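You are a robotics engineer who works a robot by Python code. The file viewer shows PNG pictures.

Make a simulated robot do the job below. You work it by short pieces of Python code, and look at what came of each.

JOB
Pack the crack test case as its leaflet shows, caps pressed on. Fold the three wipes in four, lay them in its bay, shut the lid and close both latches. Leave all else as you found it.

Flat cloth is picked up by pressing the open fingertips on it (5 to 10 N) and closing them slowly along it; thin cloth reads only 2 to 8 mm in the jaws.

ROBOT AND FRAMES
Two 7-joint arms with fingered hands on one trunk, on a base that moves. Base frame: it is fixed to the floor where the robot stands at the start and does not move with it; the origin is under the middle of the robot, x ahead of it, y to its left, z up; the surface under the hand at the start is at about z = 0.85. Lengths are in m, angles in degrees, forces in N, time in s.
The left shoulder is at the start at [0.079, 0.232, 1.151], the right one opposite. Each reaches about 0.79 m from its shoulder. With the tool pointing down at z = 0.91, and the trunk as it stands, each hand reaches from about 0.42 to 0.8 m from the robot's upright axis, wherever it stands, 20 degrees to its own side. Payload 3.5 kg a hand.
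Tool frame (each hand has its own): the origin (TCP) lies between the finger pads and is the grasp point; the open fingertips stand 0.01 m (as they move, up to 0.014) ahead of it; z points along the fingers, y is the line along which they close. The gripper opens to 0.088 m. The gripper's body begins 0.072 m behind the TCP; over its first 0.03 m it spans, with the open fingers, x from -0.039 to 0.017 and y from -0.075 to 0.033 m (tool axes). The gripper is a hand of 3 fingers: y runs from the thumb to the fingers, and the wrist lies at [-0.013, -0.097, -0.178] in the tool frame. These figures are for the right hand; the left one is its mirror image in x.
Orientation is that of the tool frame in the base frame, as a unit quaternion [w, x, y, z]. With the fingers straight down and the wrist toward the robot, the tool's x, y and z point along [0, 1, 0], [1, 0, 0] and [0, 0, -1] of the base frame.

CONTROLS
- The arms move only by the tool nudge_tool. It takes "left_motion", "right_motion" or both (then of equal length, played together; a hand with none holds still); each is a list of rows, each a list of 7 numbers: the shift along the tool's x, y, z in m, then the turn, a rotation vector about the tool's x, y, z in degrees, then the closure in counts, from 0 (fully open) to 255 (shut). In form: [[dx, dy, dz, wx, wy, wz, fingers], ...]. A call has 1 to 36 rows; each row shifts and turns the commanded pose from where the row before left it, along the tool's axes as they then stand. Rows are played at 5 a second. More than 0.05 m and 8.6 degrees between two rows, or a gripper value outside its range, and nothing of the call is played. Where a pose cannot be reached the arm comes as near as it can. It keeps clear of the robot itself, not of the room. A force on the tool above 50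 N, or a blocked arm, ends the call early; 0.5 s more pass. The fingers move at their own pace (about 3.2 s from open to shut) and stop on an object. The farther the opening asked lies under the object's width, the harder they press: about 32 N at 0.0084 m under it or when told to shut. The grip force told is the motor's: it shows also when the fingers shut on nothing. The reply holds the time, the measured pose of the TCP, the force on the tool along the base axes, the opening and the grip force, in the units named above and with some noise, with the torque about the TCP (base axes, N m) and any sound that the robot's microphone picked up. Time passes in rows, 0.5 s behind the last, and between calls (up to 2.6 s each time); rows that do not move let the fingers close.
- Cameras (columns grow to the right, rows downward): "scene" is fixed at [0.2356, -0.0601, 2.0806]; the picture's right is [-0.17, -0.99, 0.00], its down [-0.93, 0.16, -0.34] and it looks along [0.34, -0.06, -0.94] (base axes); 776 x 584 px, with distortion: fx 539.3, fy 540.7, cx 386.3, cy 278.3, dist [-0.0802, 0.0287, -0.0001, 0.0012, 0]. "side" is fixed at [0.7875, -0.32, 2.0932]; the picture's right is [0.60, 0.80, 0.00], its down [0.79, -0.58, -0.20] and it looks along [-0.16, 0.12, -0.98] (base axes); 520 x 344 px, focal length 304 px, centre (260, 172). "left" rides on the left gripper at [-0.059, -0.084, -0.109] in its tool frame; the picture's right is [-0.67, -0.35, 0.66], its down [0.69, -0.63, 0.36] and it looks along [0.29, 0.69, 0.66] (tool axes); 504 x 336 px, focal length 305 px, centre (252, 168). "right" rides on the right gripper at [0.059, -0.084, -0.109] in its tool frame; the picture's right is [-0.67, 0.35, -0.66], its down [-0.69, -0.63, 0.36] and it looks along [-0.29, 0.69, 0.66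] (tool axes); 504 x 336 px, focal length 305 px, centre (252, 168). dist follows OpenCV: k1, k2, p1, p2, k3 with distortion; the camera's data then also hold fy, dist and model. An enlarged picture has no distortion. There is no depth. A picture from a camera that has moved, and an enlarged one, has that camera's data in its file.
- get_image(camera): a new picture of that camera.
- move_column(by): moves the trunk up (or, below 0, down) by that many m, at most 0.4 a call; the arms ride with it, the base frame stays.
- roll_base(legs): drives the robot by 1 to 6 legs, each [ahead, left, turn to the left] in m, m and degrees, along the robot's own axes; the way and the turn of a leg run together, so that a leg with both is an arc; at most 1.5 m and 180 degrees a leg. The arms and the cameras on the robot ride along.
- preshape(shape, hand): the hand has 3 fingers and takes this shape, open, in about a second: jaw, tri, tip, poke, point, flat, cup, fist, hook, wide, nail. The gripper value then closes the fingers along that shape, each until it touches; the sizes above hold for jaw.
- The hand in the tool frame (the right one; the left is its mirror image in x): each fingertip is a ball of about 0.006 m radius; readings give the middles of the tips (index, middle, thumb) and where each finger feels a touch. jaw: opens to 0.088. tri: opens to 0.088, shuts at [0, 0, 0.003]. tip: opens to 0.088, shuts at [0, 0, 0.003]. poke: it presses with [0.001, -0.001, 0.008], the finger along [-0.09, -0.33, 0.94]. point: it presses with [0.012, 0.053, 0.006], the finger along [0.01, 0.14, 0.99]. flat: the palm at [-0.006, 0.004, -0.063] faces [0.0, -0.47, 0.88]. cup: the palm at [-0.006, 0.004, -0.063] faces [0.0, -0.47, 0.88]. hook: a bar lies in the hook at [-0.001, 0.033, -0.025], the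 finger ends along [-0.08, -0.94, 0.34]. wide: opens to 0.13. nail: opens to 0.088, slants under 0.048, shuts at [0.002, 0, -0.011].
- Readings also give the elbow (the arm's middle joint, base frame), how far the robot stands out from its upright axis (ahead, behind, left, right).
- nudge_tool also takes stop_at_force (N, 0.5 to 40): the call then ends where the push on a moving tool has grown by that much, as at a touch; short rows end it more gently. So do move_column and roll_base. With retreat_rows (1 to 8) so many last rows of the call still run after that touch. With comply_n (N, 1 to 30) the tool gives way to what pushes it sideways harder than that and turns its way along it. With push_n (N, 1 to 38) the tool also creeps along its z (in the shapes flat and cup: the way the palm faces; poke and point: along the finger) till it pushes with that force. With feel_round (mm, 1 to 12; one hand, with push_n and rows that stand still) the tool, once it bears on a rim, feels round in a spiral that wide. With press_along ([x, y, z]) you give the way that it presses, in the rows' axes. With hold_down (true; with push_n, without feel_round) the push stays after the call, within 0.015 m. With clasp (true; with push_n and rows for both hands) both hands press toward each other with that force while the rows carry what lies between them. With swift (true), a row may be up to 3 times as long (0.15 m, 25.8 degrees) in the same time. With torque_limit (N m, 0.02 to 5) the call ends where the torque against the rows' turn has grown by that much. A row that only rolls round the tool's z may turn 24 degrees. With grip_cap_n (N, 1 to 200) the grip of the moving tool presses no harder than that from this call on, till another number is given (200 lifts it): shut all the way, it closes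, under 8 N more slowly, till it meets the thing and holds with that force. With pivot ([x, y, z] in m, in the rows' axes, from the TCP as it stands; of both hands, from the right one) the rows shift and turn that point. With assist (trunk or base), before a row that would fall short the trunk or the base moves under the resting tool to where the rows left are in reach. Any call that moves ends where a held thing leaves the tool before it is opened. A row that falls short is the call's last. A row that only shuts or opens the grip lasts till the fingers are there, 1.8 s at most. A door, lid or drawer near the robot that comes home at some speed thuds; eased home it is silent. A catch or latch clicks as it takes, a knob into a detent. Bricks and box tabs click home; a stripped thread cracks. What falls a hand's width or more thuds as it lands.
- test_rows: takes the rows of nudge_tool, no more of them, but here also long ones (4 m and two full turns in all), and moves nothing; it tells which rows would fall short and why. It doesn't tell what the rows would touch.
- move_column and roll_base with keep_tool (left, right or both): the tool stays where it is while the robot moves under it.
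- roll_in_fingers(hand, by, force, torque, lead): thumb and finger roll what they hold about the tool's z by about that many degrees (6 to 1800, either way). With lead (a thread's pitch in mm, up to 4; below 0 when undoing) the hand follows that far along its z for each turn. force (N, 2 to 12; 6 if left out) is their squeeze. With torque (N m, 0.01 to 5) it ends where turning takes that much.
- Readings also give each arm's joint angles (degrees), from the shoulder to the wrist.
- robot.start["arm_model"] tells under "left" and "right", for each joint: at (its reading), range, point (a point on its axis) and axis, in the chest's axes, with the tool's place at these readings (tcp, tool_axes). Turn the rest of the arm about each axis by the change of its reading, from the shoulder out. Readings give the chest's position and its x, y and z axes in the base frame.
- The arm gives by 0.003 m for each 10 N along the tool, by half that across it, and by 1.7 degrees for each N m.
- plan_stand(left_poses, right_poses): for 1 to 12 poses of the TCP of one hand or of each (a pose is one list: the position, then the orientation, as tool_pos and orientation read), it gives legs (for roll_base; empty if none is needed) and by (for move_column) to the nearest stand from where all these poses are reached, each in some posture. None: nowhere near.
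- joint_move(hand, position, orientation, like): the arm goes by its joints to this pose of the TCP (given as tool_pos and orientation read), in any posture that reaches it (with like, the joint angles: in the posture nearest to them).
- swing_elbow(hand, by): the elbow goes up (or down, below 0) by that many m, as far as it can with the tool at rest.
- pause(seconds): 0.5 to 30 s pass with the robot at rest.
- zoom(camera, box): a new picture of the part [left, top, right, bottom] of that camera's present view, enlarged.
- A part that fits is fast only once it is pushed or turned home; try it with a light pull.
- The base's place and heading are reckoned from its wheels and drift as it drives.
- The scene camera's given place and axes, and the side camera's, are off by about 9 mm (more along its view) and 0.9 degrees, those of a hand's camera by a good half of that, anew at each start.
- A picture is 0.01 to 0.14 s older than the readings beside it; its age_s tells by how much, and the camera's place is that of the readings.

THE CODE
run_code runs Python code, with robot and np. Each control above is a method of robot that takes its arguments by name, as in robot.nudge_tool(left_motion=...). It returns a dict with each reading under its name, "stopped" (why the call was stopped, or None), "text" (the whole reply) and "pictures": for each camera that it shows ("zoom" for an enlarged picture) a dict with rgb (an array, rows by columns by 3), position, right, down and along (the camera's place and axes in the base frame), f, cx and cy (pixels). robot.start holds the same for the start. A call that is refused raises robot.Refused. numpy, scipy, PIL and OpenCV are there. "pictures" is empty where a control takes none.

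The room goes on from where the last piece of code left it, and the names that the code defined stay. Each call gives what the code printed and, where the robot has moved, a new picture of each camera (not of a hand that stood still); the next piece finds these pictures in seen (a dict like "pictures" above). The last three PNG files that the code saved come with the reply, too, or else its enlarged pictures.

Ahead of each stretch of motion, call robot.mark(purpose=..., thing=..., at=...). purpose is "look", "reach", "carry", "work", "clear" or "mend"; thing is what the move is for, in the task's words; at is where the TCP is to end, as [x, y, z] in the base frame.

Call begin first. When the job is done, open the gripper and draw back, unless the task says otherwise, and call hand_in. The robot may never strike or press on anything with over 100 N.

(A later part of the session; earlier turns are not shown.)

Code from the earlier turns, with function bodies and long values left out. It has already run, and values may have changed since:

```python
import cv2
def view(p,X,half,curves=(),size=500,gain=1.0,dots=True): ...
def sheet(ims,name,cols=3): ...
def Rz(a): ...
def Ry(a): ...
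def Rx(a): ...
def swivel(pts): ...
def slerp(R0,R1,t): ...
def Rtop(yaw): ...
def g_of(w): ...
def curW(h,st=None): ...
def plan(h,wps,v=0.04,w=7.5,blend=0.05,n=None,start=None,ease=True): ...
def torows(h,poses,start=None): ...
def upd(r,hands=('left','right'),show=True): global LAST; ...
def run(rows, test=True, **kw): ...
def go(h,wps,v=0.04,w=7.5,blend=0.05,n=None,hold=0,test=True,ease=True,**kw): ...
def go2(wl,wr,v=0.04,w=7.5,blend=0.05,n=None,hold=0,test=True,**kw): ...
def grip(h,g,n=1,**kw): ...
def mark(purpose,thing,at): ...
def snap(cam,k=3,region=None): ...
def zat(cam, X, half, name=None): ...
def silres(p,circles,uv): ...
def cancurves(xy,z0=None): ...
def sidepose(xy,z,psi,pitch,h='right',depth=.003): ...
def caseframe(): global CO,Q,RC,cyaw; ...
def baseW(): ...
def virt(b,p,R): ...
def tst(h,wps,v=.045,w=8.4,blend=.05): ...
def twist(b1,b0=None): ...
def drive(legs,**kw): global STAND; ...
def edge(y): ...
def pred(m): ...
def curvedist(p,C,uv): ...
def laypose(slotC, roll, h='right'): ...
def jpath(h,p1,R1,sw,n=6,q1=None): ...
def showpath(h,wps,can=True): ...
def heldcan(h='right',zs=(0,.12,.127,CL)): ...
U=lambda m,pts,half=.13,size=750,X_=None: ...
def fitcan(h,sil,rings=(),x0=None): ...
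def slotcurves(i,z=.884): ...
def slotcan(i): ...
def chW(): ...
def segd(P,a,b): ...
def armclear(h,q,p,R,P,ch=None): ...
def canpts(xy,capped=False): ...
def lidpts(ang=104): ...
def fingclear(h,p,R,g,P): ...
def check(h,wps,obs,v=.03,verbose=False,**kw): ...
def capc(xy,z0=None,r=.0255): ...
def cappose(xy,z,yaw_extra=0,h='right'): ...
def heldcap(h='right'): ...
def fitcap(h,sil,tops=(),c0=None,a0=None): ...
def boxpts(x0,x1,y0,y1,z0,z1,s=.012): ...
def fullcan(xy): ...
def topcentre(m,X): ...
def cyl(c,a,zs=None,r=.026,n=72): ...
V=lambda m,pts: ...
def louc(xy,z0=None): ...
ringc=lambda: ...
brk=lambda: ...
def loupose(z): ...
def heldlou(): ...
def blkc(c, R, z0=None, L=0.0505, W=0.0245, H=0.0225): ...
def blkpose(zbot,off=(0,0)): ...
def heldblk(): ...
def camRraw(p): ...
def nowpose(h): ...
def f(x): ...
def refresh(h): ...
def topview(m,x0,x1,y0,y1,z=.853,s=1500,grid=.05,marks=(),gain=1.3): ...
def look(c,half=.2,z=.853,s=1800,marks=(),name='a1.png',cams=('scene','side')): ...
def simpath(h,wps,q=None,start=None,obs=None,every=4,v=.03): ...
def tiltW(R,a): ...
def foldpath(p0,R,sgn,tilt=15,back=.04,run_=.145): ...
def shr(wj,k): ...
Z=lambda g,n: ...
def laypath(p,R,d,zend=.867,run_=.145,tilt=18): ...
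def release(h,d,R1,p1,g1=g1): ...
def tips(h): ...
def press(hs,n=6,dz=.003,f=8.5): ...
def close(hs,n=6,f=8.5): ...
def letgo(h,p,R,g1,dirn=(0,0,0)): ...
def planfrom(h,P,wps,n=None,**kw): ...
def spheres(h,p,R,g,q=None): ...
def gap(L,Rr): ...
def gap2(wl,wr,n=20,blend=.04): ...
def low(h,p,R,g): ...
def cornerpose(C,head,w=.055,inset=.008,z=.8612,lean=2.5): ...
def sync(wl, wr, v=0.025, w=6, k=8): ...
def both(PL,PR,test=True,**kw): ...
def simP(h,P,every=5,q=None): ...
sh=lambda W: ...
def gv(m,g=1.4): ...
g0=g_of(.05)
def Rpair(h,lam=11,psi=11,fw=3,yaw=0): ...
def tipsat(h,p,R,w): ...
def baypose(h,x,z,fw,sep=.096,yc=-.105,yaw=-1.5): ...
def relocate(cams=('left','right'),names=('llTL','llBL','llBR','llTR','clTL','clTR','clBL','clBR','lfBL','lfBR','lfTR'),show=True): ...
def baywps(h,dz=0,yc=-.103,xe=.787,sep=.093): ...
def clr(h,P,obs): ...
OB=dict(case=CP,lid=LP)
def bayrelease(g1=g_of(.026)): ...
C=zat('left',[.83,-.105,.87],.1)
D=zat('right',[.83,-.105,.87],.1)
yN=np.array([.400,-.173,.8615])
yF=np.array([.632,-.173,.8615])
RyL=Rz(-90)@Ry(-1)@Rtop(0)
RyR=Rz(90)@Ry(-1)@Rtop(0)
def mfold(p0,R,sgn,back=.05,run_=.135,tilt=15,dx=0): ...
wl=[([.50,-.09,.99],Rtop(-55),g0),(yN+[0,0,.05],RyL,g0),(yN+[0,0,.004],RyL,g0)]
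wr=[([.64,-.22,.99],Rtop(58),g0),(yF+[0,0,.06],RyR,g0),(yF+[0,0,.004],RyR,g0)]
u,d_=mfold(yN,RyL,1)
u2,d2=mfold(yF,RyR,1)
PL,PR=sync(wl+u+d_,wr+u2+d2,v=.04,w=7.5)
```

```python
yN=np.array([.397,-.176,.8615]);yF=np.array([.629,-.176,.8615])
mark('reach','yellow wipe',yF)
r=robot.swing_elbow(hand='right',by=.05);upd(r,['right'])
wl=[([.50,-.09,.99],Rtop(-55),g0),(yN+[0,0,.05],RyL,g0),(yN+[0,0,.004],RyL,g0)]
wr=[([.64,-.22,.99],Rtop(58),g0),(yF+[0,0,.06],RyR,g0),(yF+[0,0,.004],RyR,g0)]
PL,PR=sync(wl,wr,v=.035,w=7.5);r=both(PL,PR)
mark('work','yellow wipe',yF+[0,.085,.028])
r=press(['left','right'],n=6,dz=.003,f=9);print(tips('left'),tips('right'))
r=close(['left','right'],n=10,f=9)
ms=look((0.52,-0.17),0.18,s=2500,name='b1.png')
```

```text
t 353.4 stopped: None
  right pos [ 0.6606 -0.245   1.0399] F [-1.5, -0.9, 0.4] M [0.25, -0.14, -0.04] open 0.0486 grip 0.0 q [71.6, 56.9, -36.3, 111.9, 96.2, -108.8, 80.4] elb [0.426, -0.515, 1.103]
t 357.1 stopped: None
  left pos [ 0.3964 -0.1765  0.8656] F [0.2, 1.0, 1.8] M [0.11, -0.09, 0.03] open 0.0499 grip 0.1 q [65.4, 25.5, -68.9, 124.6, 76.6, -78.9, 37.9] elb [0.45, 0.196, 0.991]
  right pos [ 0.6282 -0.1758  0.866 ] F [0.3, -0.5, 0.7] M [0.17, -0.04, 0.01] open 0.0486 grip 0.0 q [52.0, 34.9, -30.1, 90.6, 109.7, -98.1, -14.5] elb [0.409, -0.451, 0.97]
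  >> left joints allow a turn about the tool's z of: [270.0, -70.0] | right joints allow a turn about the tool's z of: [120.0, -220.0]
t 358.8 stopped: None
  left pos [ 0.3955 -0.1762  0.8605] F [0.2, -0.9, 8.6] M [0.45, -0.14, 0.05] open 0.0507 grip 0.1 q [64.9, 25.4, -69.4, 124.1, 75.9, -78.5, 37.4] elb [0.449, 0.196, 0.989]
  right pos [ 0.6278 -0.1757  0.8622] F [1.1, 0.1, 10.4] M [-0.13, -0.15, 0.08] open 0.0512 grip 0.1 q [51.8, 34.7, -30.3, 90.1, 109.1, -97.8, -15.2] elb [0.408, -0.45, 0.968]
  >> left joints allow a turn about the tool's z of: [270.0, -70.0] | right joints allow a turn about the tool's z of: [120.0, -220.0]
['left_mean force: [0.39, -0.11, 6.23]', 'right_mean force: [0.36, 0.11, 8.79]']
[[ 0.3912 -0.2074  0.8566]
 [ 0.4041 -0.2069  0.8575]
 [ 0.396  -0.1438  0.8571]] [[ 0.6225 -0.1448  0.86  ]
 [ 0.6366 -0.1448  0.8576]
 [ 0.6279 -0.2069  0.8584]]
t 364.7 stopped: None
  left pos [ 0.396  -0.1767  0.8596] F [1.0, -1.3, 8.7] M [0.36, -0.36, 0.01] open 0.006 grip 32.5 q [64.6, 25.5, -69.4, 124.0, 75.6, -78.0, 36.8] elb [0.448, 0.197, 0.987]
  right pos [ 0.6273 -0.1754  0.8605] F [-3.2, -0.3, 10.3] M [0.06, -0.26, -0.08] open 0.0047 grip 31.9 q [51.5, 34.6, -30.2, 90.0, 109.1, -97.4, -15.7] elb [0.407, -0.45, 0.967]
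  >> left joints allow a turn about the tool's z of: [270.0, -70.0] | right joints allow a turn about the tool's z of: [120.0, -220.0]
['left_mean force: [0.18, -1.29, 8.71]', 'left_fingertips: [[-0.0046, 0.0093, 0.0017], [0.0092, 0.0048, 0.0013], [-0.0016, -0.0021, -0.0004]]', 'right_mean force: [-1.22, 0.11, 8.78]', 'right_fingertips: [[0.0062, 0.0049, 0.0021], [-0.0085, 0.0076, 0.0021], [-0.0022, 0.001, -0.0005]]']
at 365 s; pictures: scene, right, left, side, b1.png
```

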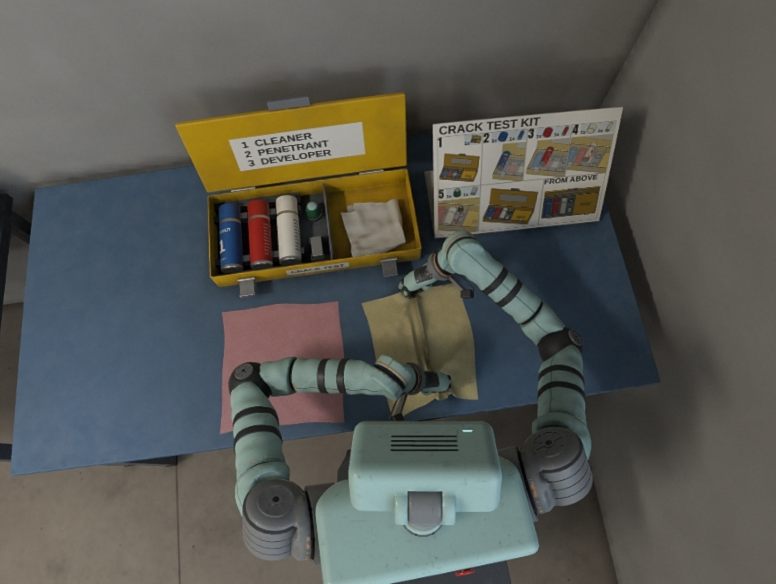

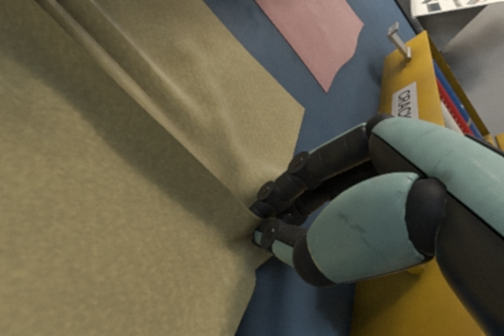

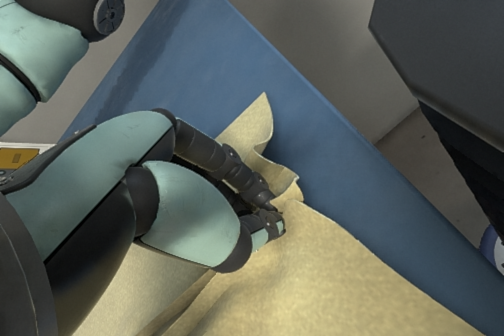

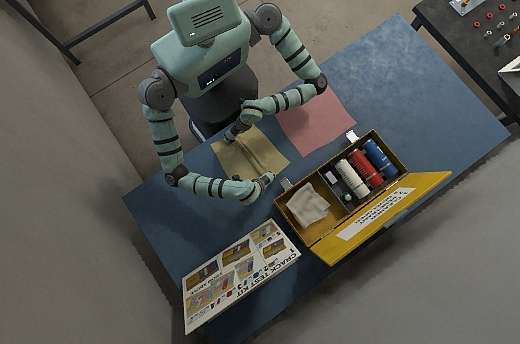

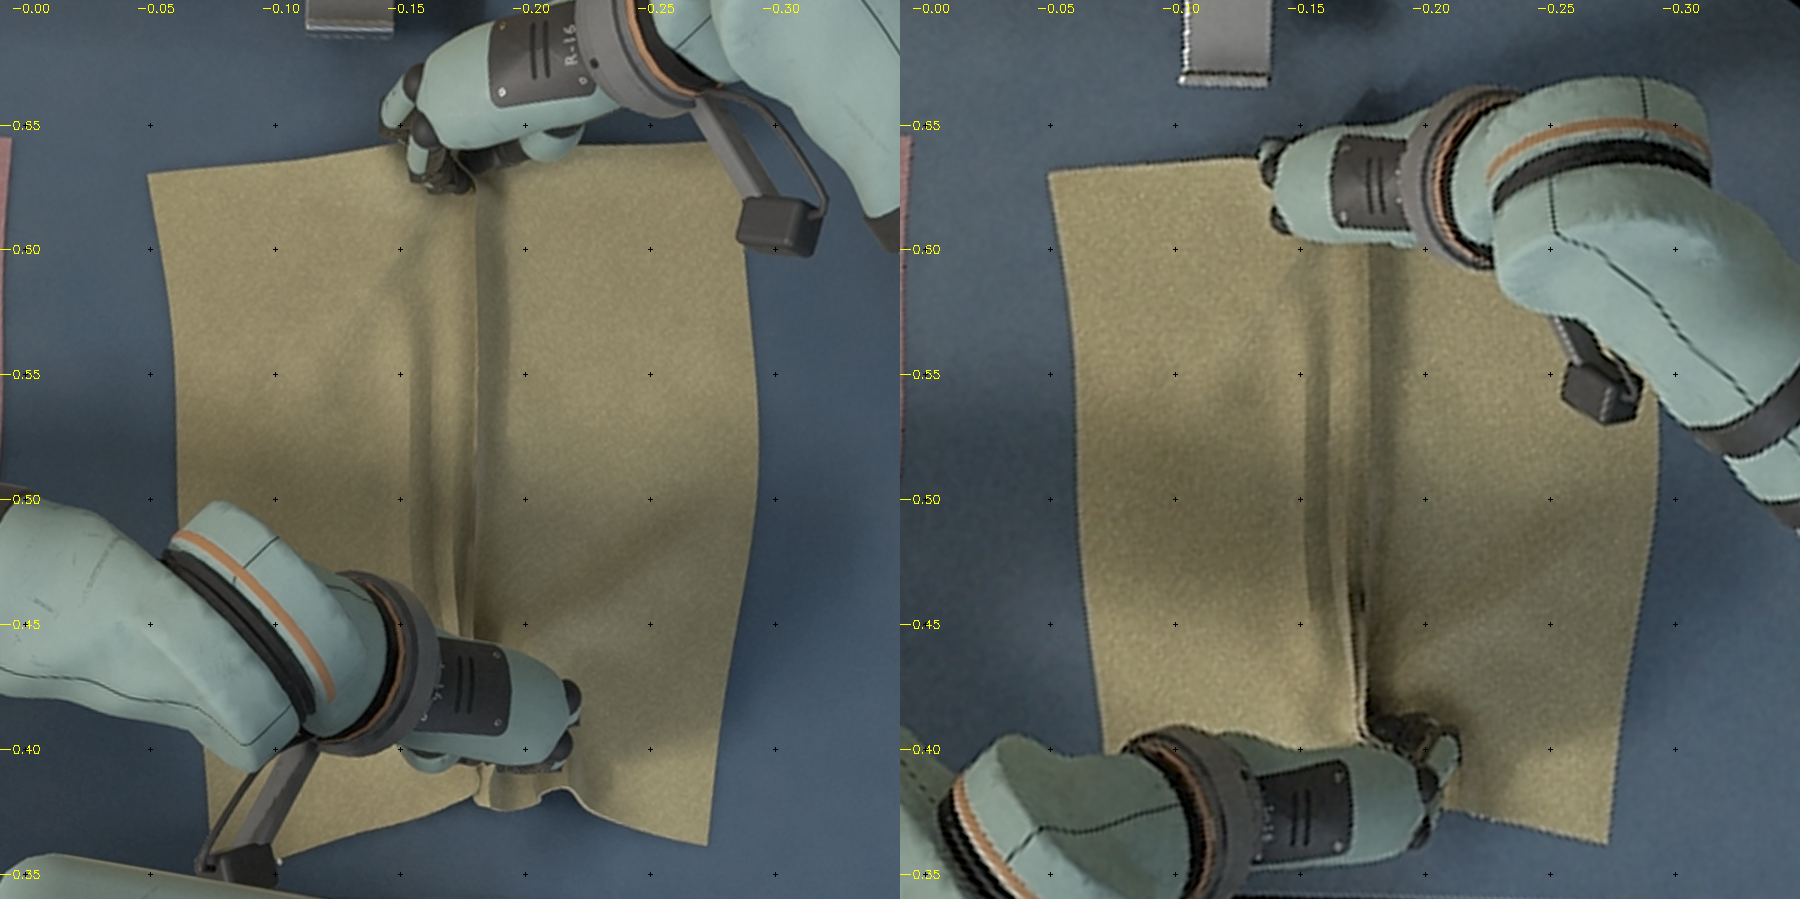

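```python
def mfold(p0,R,sgn,back=.07,run_=.155,tilt=18,dx=0,top=.145):
    T=lambda a:Rx(-sgn*a)@R;d=np.array([0,sgn,0.]);p0=np.array(p0)+[dx,0,0]
    return [(p0-d*back*.2+[0,0,.045],R),(p0-d*back+[0,0,top],R)],[(p0+d*(-back+.028)+[0,0,top-.016],T(7)),(p0+d*(-back+run_-.02)+[0,0,.04],T(tilt)),(p0+d*(-back+run_)+[0,0,.030],T(tilt))]
u,d_=mfold([.3965,-.176,.863],RyL,1);u2,d2=mfold([.6275,-.176,.863],RyR,1)
PL,PR=sync(u,u2,v=.024);r=both(PL,PR)
X=np.array([.51,-.245,.94]);c=zat('side',X,.17);d=zat('scene',X,.17)
sheet([view(c,X,.18,size=700,gain=1.4),view(d,X,.18,size=700,gain=1.4)],'b1.png',2)
assert not r['stopped']
PL,PR=sync(d_,d2,v=.02);r=both(PL,PR)
ms=look((0.52,-0.15),0.18,s=2500,name='b2.png')
```

```text
t 367.0 stopped: None
  left pos [ 0.3964 -0.2467  1.0058] F [3.2, -0.3, 0.1] M [0.29, 0.04, -0.13] open 0.0003 grip 32.2 q [90.2, 16.1, -59.2, 116.0, 96.3, -85.4, 50.1] elb [0.492, 0.109, 1.105]
  right pos [ 0.6277 -0.2467  1.0042] F [-4.4, 0.0, 0.8] M [-0.09, -0.28, -0.23] open 0.0031 grip 32.0 q [62.9, 51.4, -26.3, 94.6, 133.5, -108.6, -5.4] elb [0.42, -0.508, 1.058]
  >> left joints allow a turn about the tool's z of: [90.0, -80.0] | right joints allow a turn about the tool's z of: [190.0, -40.0]
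t 370.7 stopped: None
  left pos [ 0.3969 -0.0892  0.8921] F [2.9, -1.7, 1.0] M [0.35, -0.07, 0.06] open 0.0 grip 31.7 q [42.1, 48.1, -52.3, 139.8, 78.6, -58.1, 9.3] elb [0.356, 0.333, 0.965]
  right pos [ 0.6279 -0.0898  0.8926] F [-4.9, 0.5, 2.4] M [0.14, -0.31, -0.02] open 0.0023 grip 31.9 q [72.0, 24.8, -47.1, 82.1, 106.3, -106.4, 6.0] elb [0.47, -0.368, 1.031]
  >> left joints allow a turn about the tool's z of: [250.0, -10.0] | right joints allow a turn about the tool's z of: [140.0, -70.0]
at 371 s; pictures: scene, right, left, side, b1.png, b2.png
```

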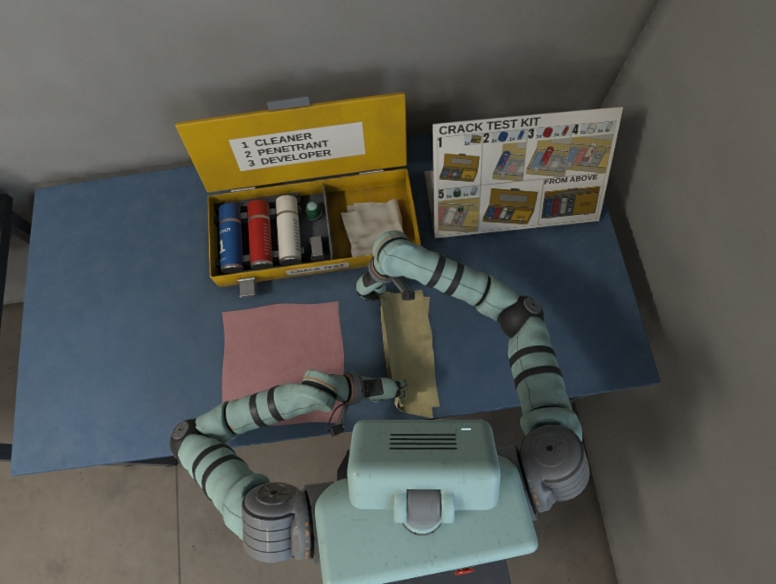

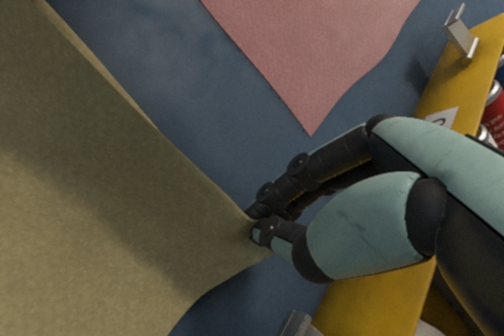

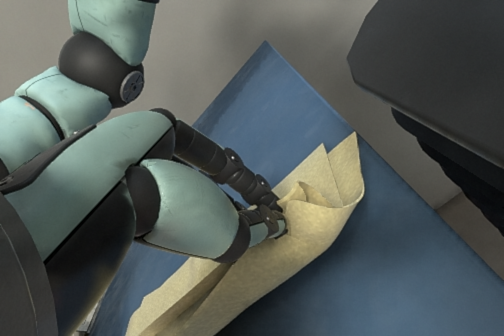

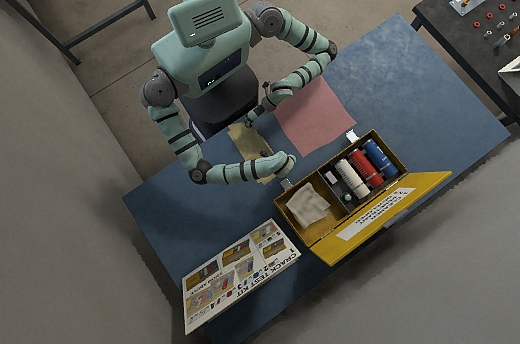

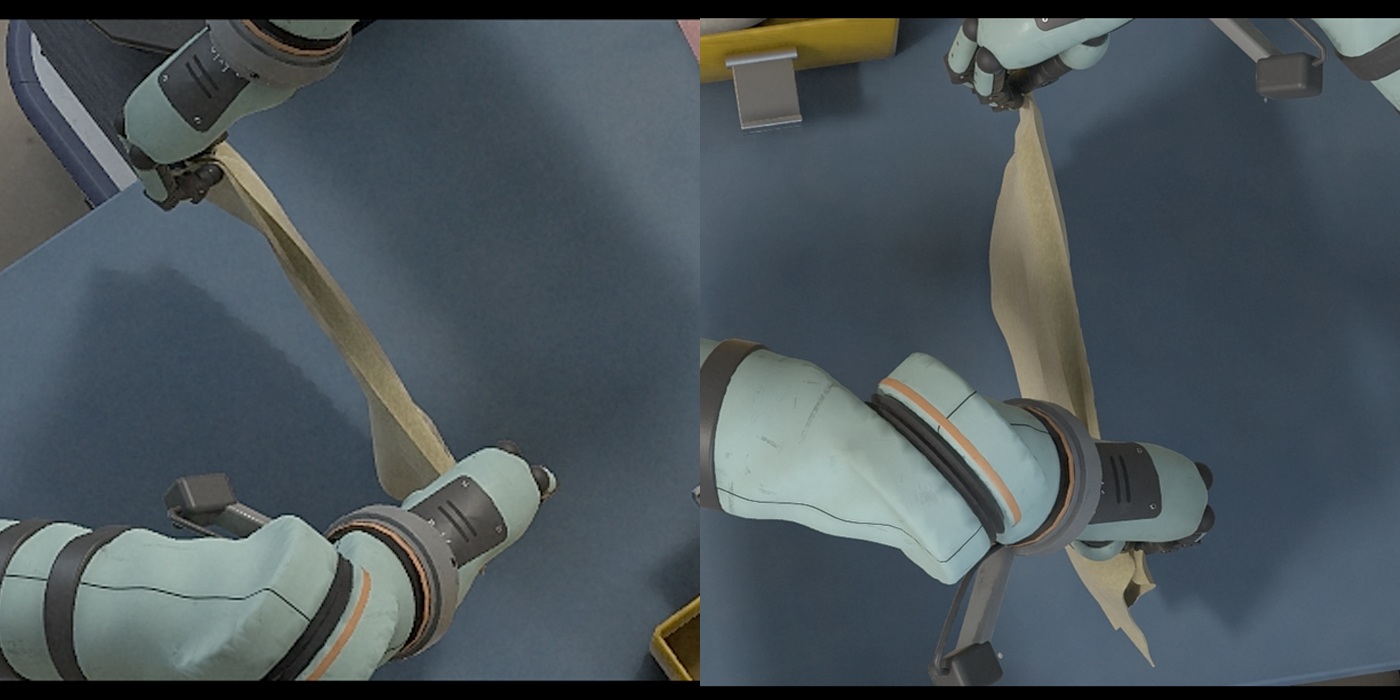

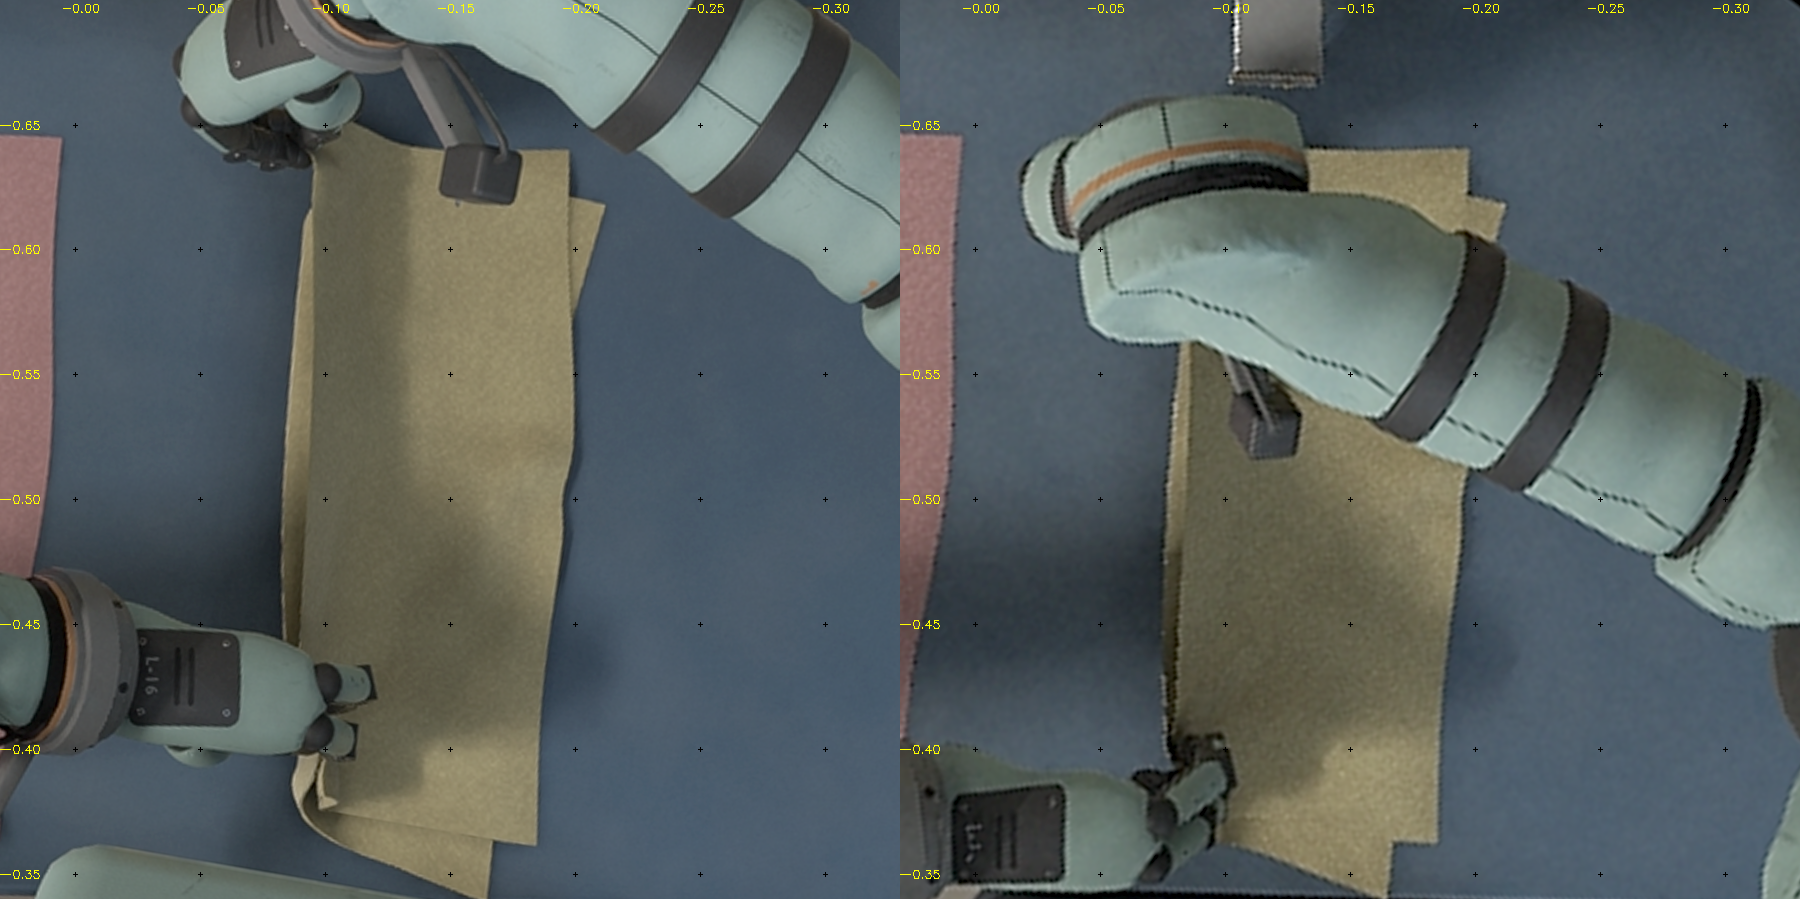

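```python
mark('clear','yellow wipe',[.53,-.27,.97])
def relP(h,g1=g_of(.028)):
    p,R=curW(h);p=p+[0,0,-.003]
    return [(p,R,240),(p,R,222),(p+[0,0,.001],R,204),(p+[0,0,.002],R,186),(p+[0,0,.004],R,g1),(p+[0,0,.010],R,g1),(p+[0,0,.022],R,g1),(p+[0,0,.040],R,g1)]
PL=relP('left');PR=relP('right')
PL=planfrom('left',PL,[(PL[-1][0]+[.02,0,.03],Rtop(-75)),([.52,.02,.97],Rtop(-20),g0)],n=13,blend=.04)
PR=planfrom('right',PR,[(PR[-1][0]+[-.01,-.02,.04],Rtop(75)),([.53,-.29,.97],Rtop(20),g0)],n=13,blend=.04)
print(min(gap(x,y) for x,y in zip(PL,PR)),clr('right',PR,OB));simP('left',PL);simP('right',PR)
r=both(PL,PR)
ms=look((0.50,-0.13),0.18,s=2500,name='b1.png')
```

```text
(0.1, 'f', 'cam') {'case': (0.035, 't', 1), 'lid': (0.279, 'wrist', 0)}
l 4 [ 0.397 -0.089  0.893] [ 42.  48. -52. 139.  79. -58.   9.] e0.000 elb [0.36 0.34 0.96]
l 9 [ 0.403 -0.089  0.939] [ 55.  48. -52. 143.  82. -70.  32.] e0.000 elb [0.41 0.32 1.01]
l 14 [ 0.453 -0.051  0.963] [ 73.  52. -56. 143.  87. -90.  74.] e0.000 elb [0.44 0.32 1.09]
l 19 [0.515 0.014 0.969] [  75.   61.  -57.  141.   86. -101.  103.] e0.000 elb [0.42 0.35 1.12]
l 20 [0.52 0.02 0.97] [  75.   62.  -58.  141.   86. -102.  105.] e0.000 elb [0.42 0.35 1.12]
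r 4 [ 0.628 -0.09   0.894] [  72.   25.  -47.   81.  106. -106.    5.] e0.000 elb [ 0.48 -0.36  1.03]
r 9 [ 0.624 -0.097  0.943] [  73.   30.  -43.   89.  110. -105.   12.] e0.000 elb [ 0.48 -0.39  1.04]
r 14 [ 0.586 -0.175  0.97 ] [ 58.  49. -33. 119.  97. -95.  42.] e0.000 elb [ 0.42 -0.5   1.03]
r 19 [ 0.534 -0.281  0.97 ] [ 45.  71. -25. 140.  90. -96.  77.] e0.000 elb [ 0.34 -0.58  1.07]
r 20 [ 0.53 -0.29  0.97] [ 43.  73. -24. 141.  90. -96.  80.] e0.000 elb [ 0.33 -0.59  1.08]
t 376.2 stopped: None
  left pos [0.5205 0.0182 0.9701] F [-1.1, -1.8, 1.4] M [0.27, -0.12, -0.1] open 0.0484 grip 0.0 q [76.3, 62.5, -58.6, 141.0, 86.6, -101.0, 105.1] elb [0.42, 0.344, 1.128]
  right pos [ 0.53   -0.2904  0.9701] F [-0.2, 0.1, 1.5] M [-0.02, 0.03, -0.09] open 0.0484 grip 0.0 q [43.7, 73.8, -24.8, 141.8, 89.9, -96.5, 80.9] elb [0.318, -0.596, 1.081]
  >> left joints allow a turn about the tool's z of: [130.0, -40.0] | right joints allow a turn about the tool's z of: [50.0, -120.0]
at 376 s; pictures: scene, right, left, side, b1.png
```

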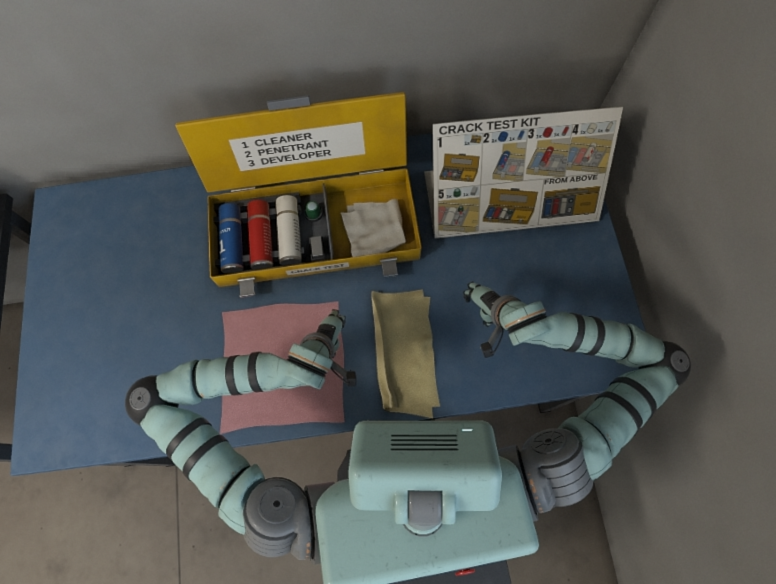

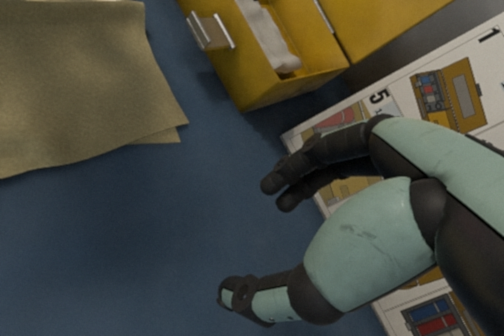

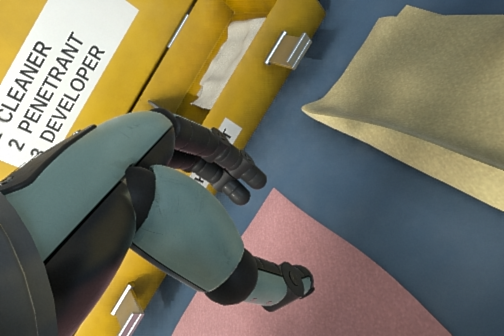

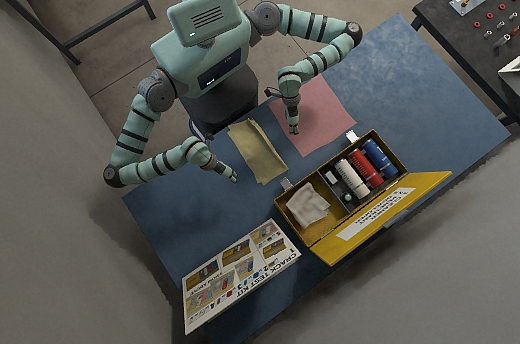

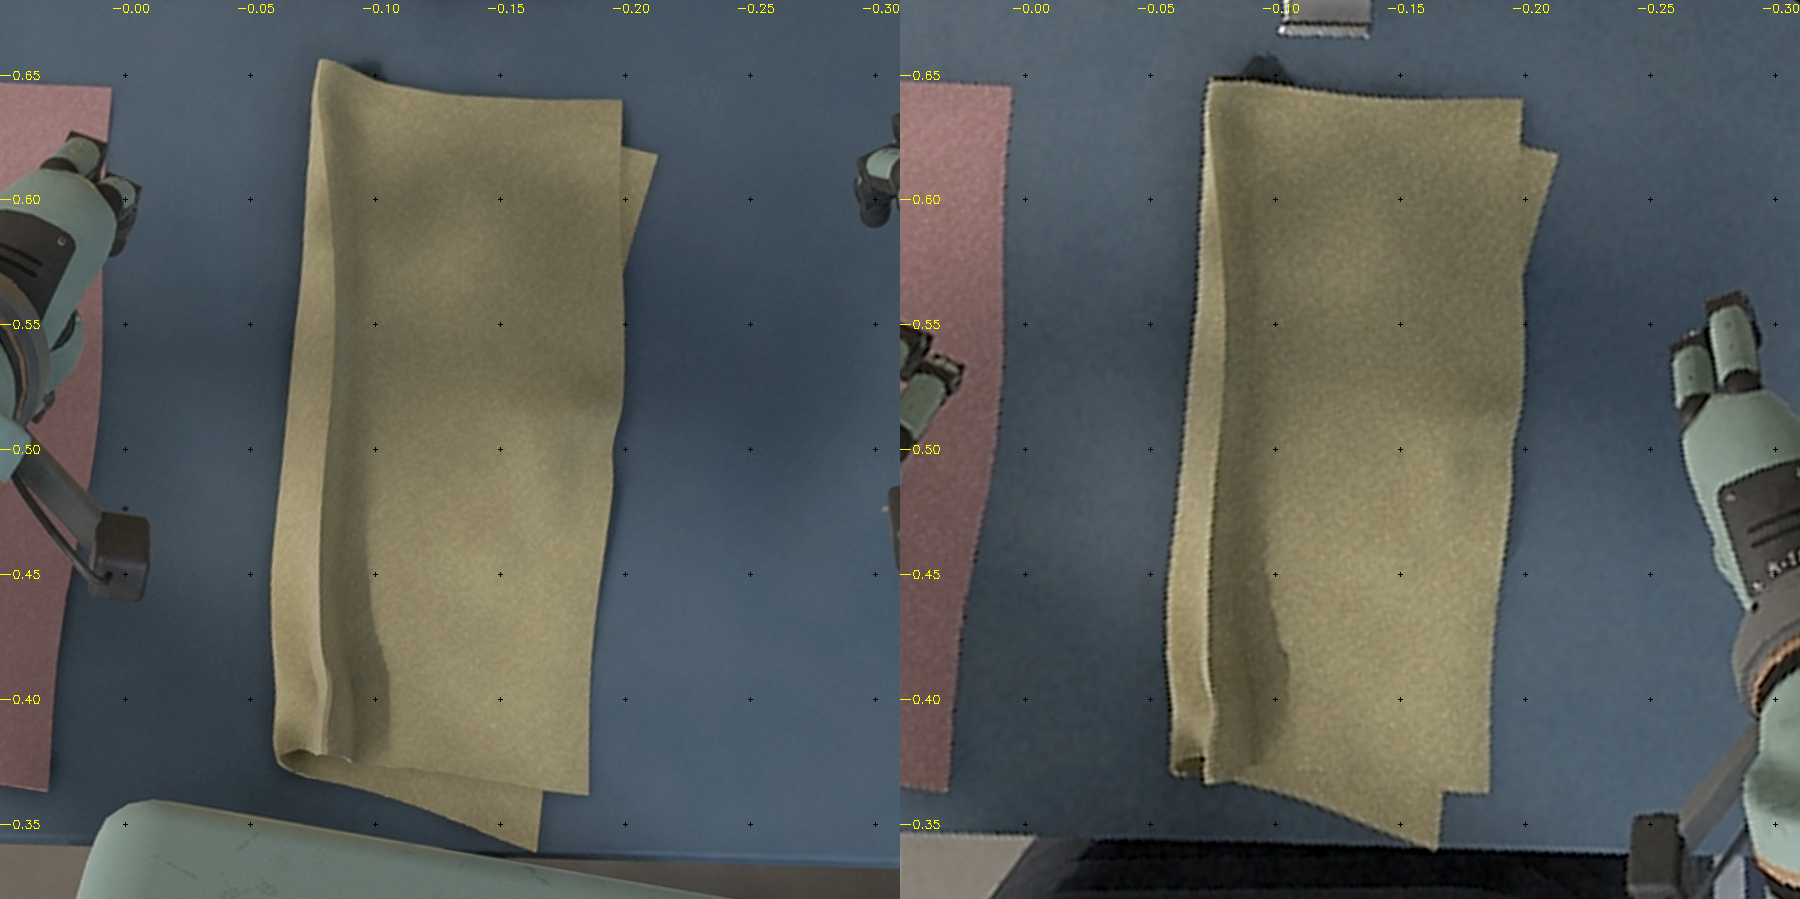

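```python
g3=g_of(.030)
RmL=Rz(-85)@Ry(10)@Rtop(0);RmR=Rz(85)@Ry(-14)@Rtop(0)
tl=tipsat('left',[0,0,0],RmL,.03);tr_=tipsat('right',[0,0,0],RmR,.03)
mL=np.array([.379,-.179,.8585])-tl[:2].mean(0);mR=np.array([.611,-.2055,.8585])-tr_[2]
print(np.round(mL+tl,4),np.round(mR+tr_,4))
wl=[([.44,-.10,.95],slerp(curW('left')[1],RmL,.6),g3),(mL+[0,0,.04],RmL,g3),(mL+[0,0,.003],RmL,g3)]
wr=[([.59,-.24,.95],slerp(curW('right')[1],RmR,.6),g3),(mR+[0,0,.04],RmR,g3),(mR+[0,0,.003],RmR,g3)]
PL,PR=sync(wl+[(mL+[-.012,0,0],RmL)],wr+[(mR+[.013,0,0],RmR)],v=.035,w=7.5);print(len(PL),min(gap(x,y) for x,y in zip(PL,PR)),clr('right',PR,OB))
simP('left',PL,4);simP('right',PR,4)
print(robot.test_rows(left_motion=torows('left',PL),right_motion=torows('right',PR))['text'].split('\n')[0])
```

```text
[[ 0.372  -0.1796  0.8585]
 [ 0.386  -0.1784  0.8585]
 [ 0.3734 -0.138   0.8658]] [[ 0.6096 -0.1645  0.8687]
 [ 0.6235 -0.1657  0.8687]
 [ 0.611  -0.2055  0.8585]]
13 (0.125, 'f', 'f') {'case': (0.018, 'f', 12), 'lid': (0.281, 'palm', 12)}
l 3 [ 0.478 -0.044  0.959] [ 78.  51. -61. 140.  88. -99.  92.] e0.000 elb [0.45 0.3  1.11]
l 7 [ 0.417 -0.121  0.934] [ 80.  34. -66. 134.  90. -96.  73.] e0.000 elb [0.48 0.22 1.08]
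l 11 [ 0.368 -0.159  0.87 ] [ 73.  22. -73. 127.  83. -92.  58.] e0.000 elb [0.47 0.17 1.02]
l 12 [ 0.363 -0.159  0.865] [ 72.  22. -74. 128.  81. -93.  58.] e0.000 elb [0.47 0.17 1.01]
r 3 [ 0.562 -0.264  0.959] [ 40.  65. -21. 130.  91. -83.  46.] e0.000 elb [ 0.34 -0.57  1.04]
r 7 [ 0.598 -0.221  0.935] [ 43.  52. -23. 112. 106. -80.   4.] e0.000 elb [ 0.37 -0.53  0.99]
r 11 [ 0.62  -0.186  0.872] [ 44.  40. -27.  94. 113. -84. -24.] e0.000 elb [ 0.39 -0.48  0.96]
r 12 [ 0.626 -0.186  0.866] [ 45.  39. -27.  92. 113. -84. -25.] e0.000 elb [ 0.39 -0.47  0.96]
every row is in reach
at 376 s; pictures: scene, side
```

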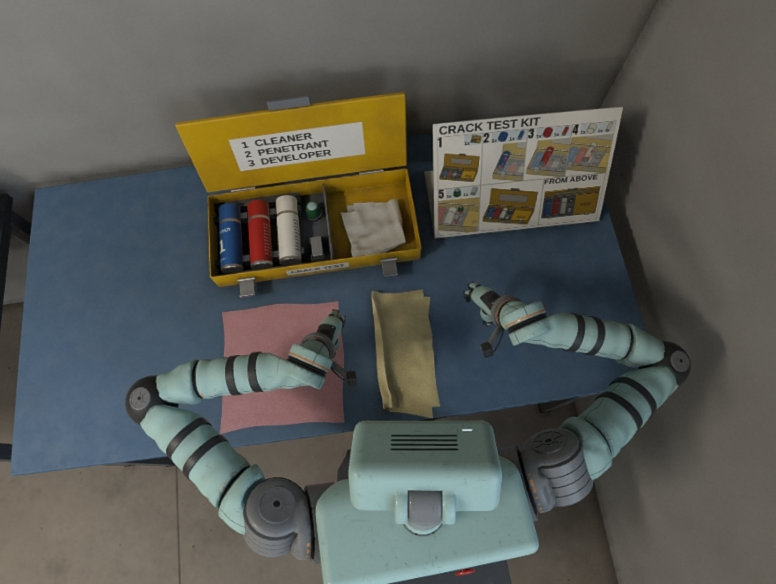

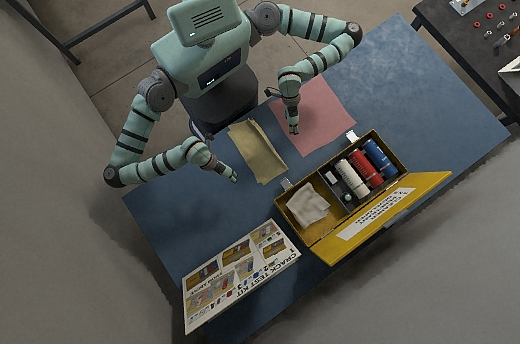

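```python
mark('mend','yellow wipe',mR+[.013,0,0])
PL,PR=sync(wl,wr,v=.035,w=7.5);r=both(PL,PR);print(np.round(tips('left'),4),np.round(tips('right'),4))
a=zat('left',[.375,-.175,.853],.04);b=zat('right',[.615,-.2,.853],.04)
sheet([topview(a,.33,.43,-.22,-.12,.853,6000,marks=tips('left')),topview(b,.565,.665,-.25,-.15,.853,6000,marks=tips('right'))],'b1.png',2)
```

```text
t 379.8 stopped: None
  left pos [ 0.3751 -0.1591  0.8667] F [-1.9, -2.5, 2.3] M [0.58, -0.41, -0.01] open 0.0317 grip 0.1 q [72.7, 22.3, -73.1, 127.2, 82.9, -93.1, 57.5] elb [0.468, 0.168, 1.017]
  right pos [ 0.6137 -0.1861  0.8688] F [-0.1, 0.0, 1.2] M [0.03, -0.16, 0.04] open 0.0294 grip 0.0 q [43.0, 39.9, -25.9, 97.3, 111.7, -83.9, -22.0] elb [0.37, -0.486, 0.952]
  >> left joints allow a turn about the tool's z of: [120.0, -70.0] | right joints allow a turn about the tool's z of: [130.0, -220.0]
[[ 0.3718 -0.1794  0.8599]
 [ 0.3852 -0.1794  0.8596]
 [ 0.3734 -0.138   0.8683]] [[ 0.6107 -0.1646  0.8702]
 [ 0.624  -0.1664  0.8702]
 [ 0.6125 -0.2063  0.8608]]
Traceback (most recent call last):
  File "code167", line 5, in <module>
    sheet([topview(a,.33,.43,-.22,-.12,.853,6000,marks=tips('left')),topview(b,.565,.665,-.25,-.15,.853,6000,marks=tips('right'))],'b1.png',2)
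    ~~~~~^^^^^^^^^^^^^^^^^^^^^^^^^^^^^^^^^^^^^^^^^^^^^^^^^^^^^^^^^^^^^^^^^^^^^^^^^^^^^^^^^^^^^^^^^^^^^^^^^^^^^^^^^^^^^^^^^^^^^^^^^^^^^^^^^^^^^
  File "code11", line 23, in sheet
    Image.fromarray(np.vstack([np.hstack(ims[i:i+cols]) for i in range(0,len(ims),cols)])).save(name)
                               ~~~~~~~~~^^^^^^^^^^^^^^^
ValueError: all the input array dimensions except for the concatenation axis must match exactly, but along dimension 0, the array at index 0 has size 599 and the array at index 1 has size 600
at 380 s; pictures: scene, right, left, side, 1603_zoom.png, 1605_zoom.png
```

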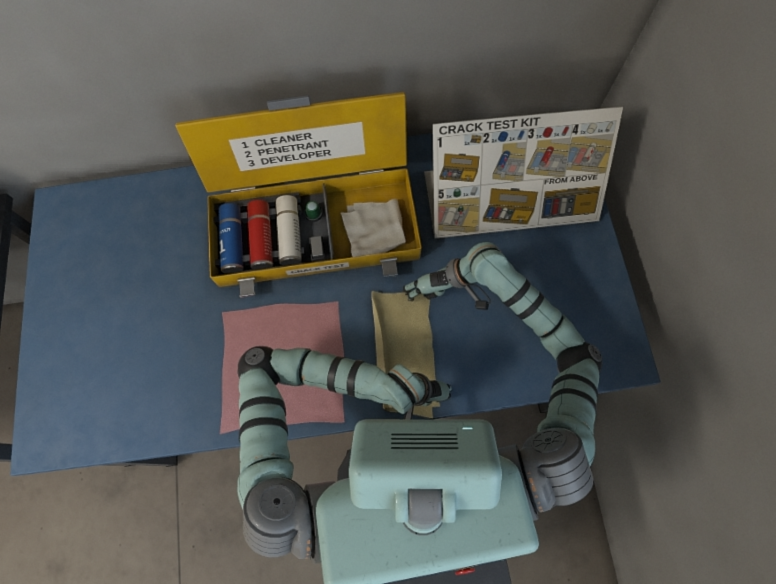

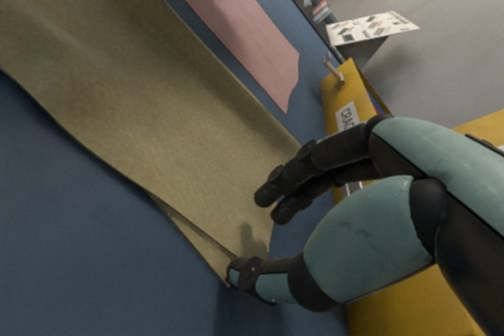

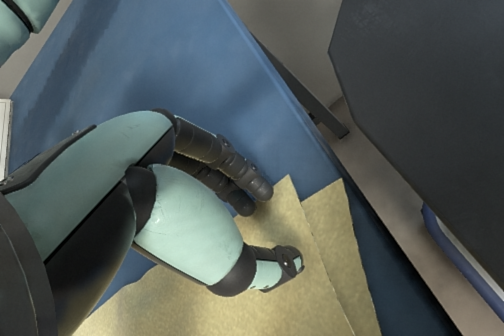

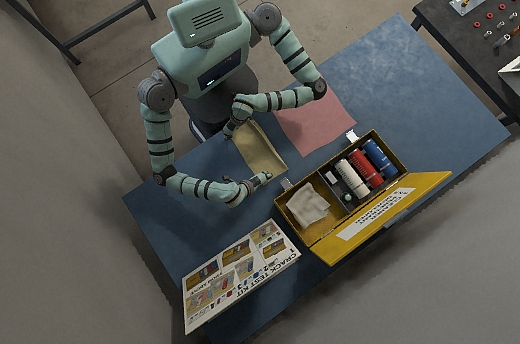

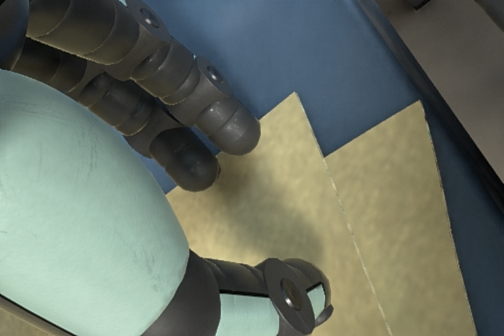

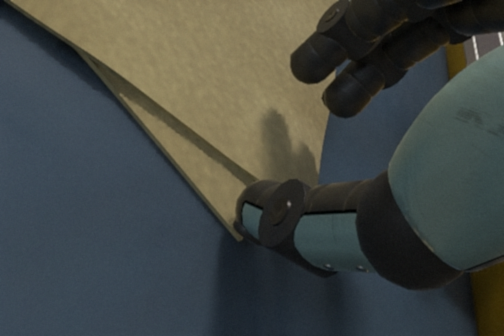

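```python
pl,Rl=curW('left');pr,Rr=curW('right')
S=(0,0,0,0,.12,.35,.65,.88,1)
PL=[(pl+np.array([-.011,.003,0])*s+[0,0,-.003],Rl,g3) for s in S]
PR=[(pr+np.array([.014,.001,0])*s+[-.001,.001,-.0035],Rr,g3) for s in S]
r=both(PL,PR,False,push_n=7);print(np.round(tips('left'),4),np.round(tips('right'),4))
ms=look((0.50,-0.13),0.18,s=2500,name='b1.png')
```

```text
t 382.1 stopped: None
  left pos [ 0.3646 -0.1563  0.8644] F [1.6, -0.7, 5.4] M [0.21, -0.09, -0.04] open 0.0312 grip 0.0 q [71.8, 22.4, -74.0, 129.0, 81.2, -93.2, 58.8] elb [0.466, 0.17, 1.013]
  right pos [ 0.6255 -0.1833  0.8667] F [-2.2, 0.6, 8.1] M [-0.17, -0.18, -0.06] open 0.0307 grip 0.1 q [44.8, 38.6, -26.3, 93.5, 112.0, -84.3, -23.5] elb [0.378, -0.478, 0.954]
  >> left joints allow a turn about the tool's z of: [130.0, -70.0] | right joints allow a turn about the tool's z of: [130.0, -210.0]
[[ 0.3611 -0.1766  0.8578]
 [ 0.3746 -0.1767  0.8575]
 [ 0.363  -0.1351  0.8657]] [[ 0.6225 -0.1619  0.868 ]
 [ 0.6359 -0.1637  0.868 ]
 [ 0.6228 -0.2031  0.8603]]
at 382 s; pictures: scene, right, left, side, b1.png
```

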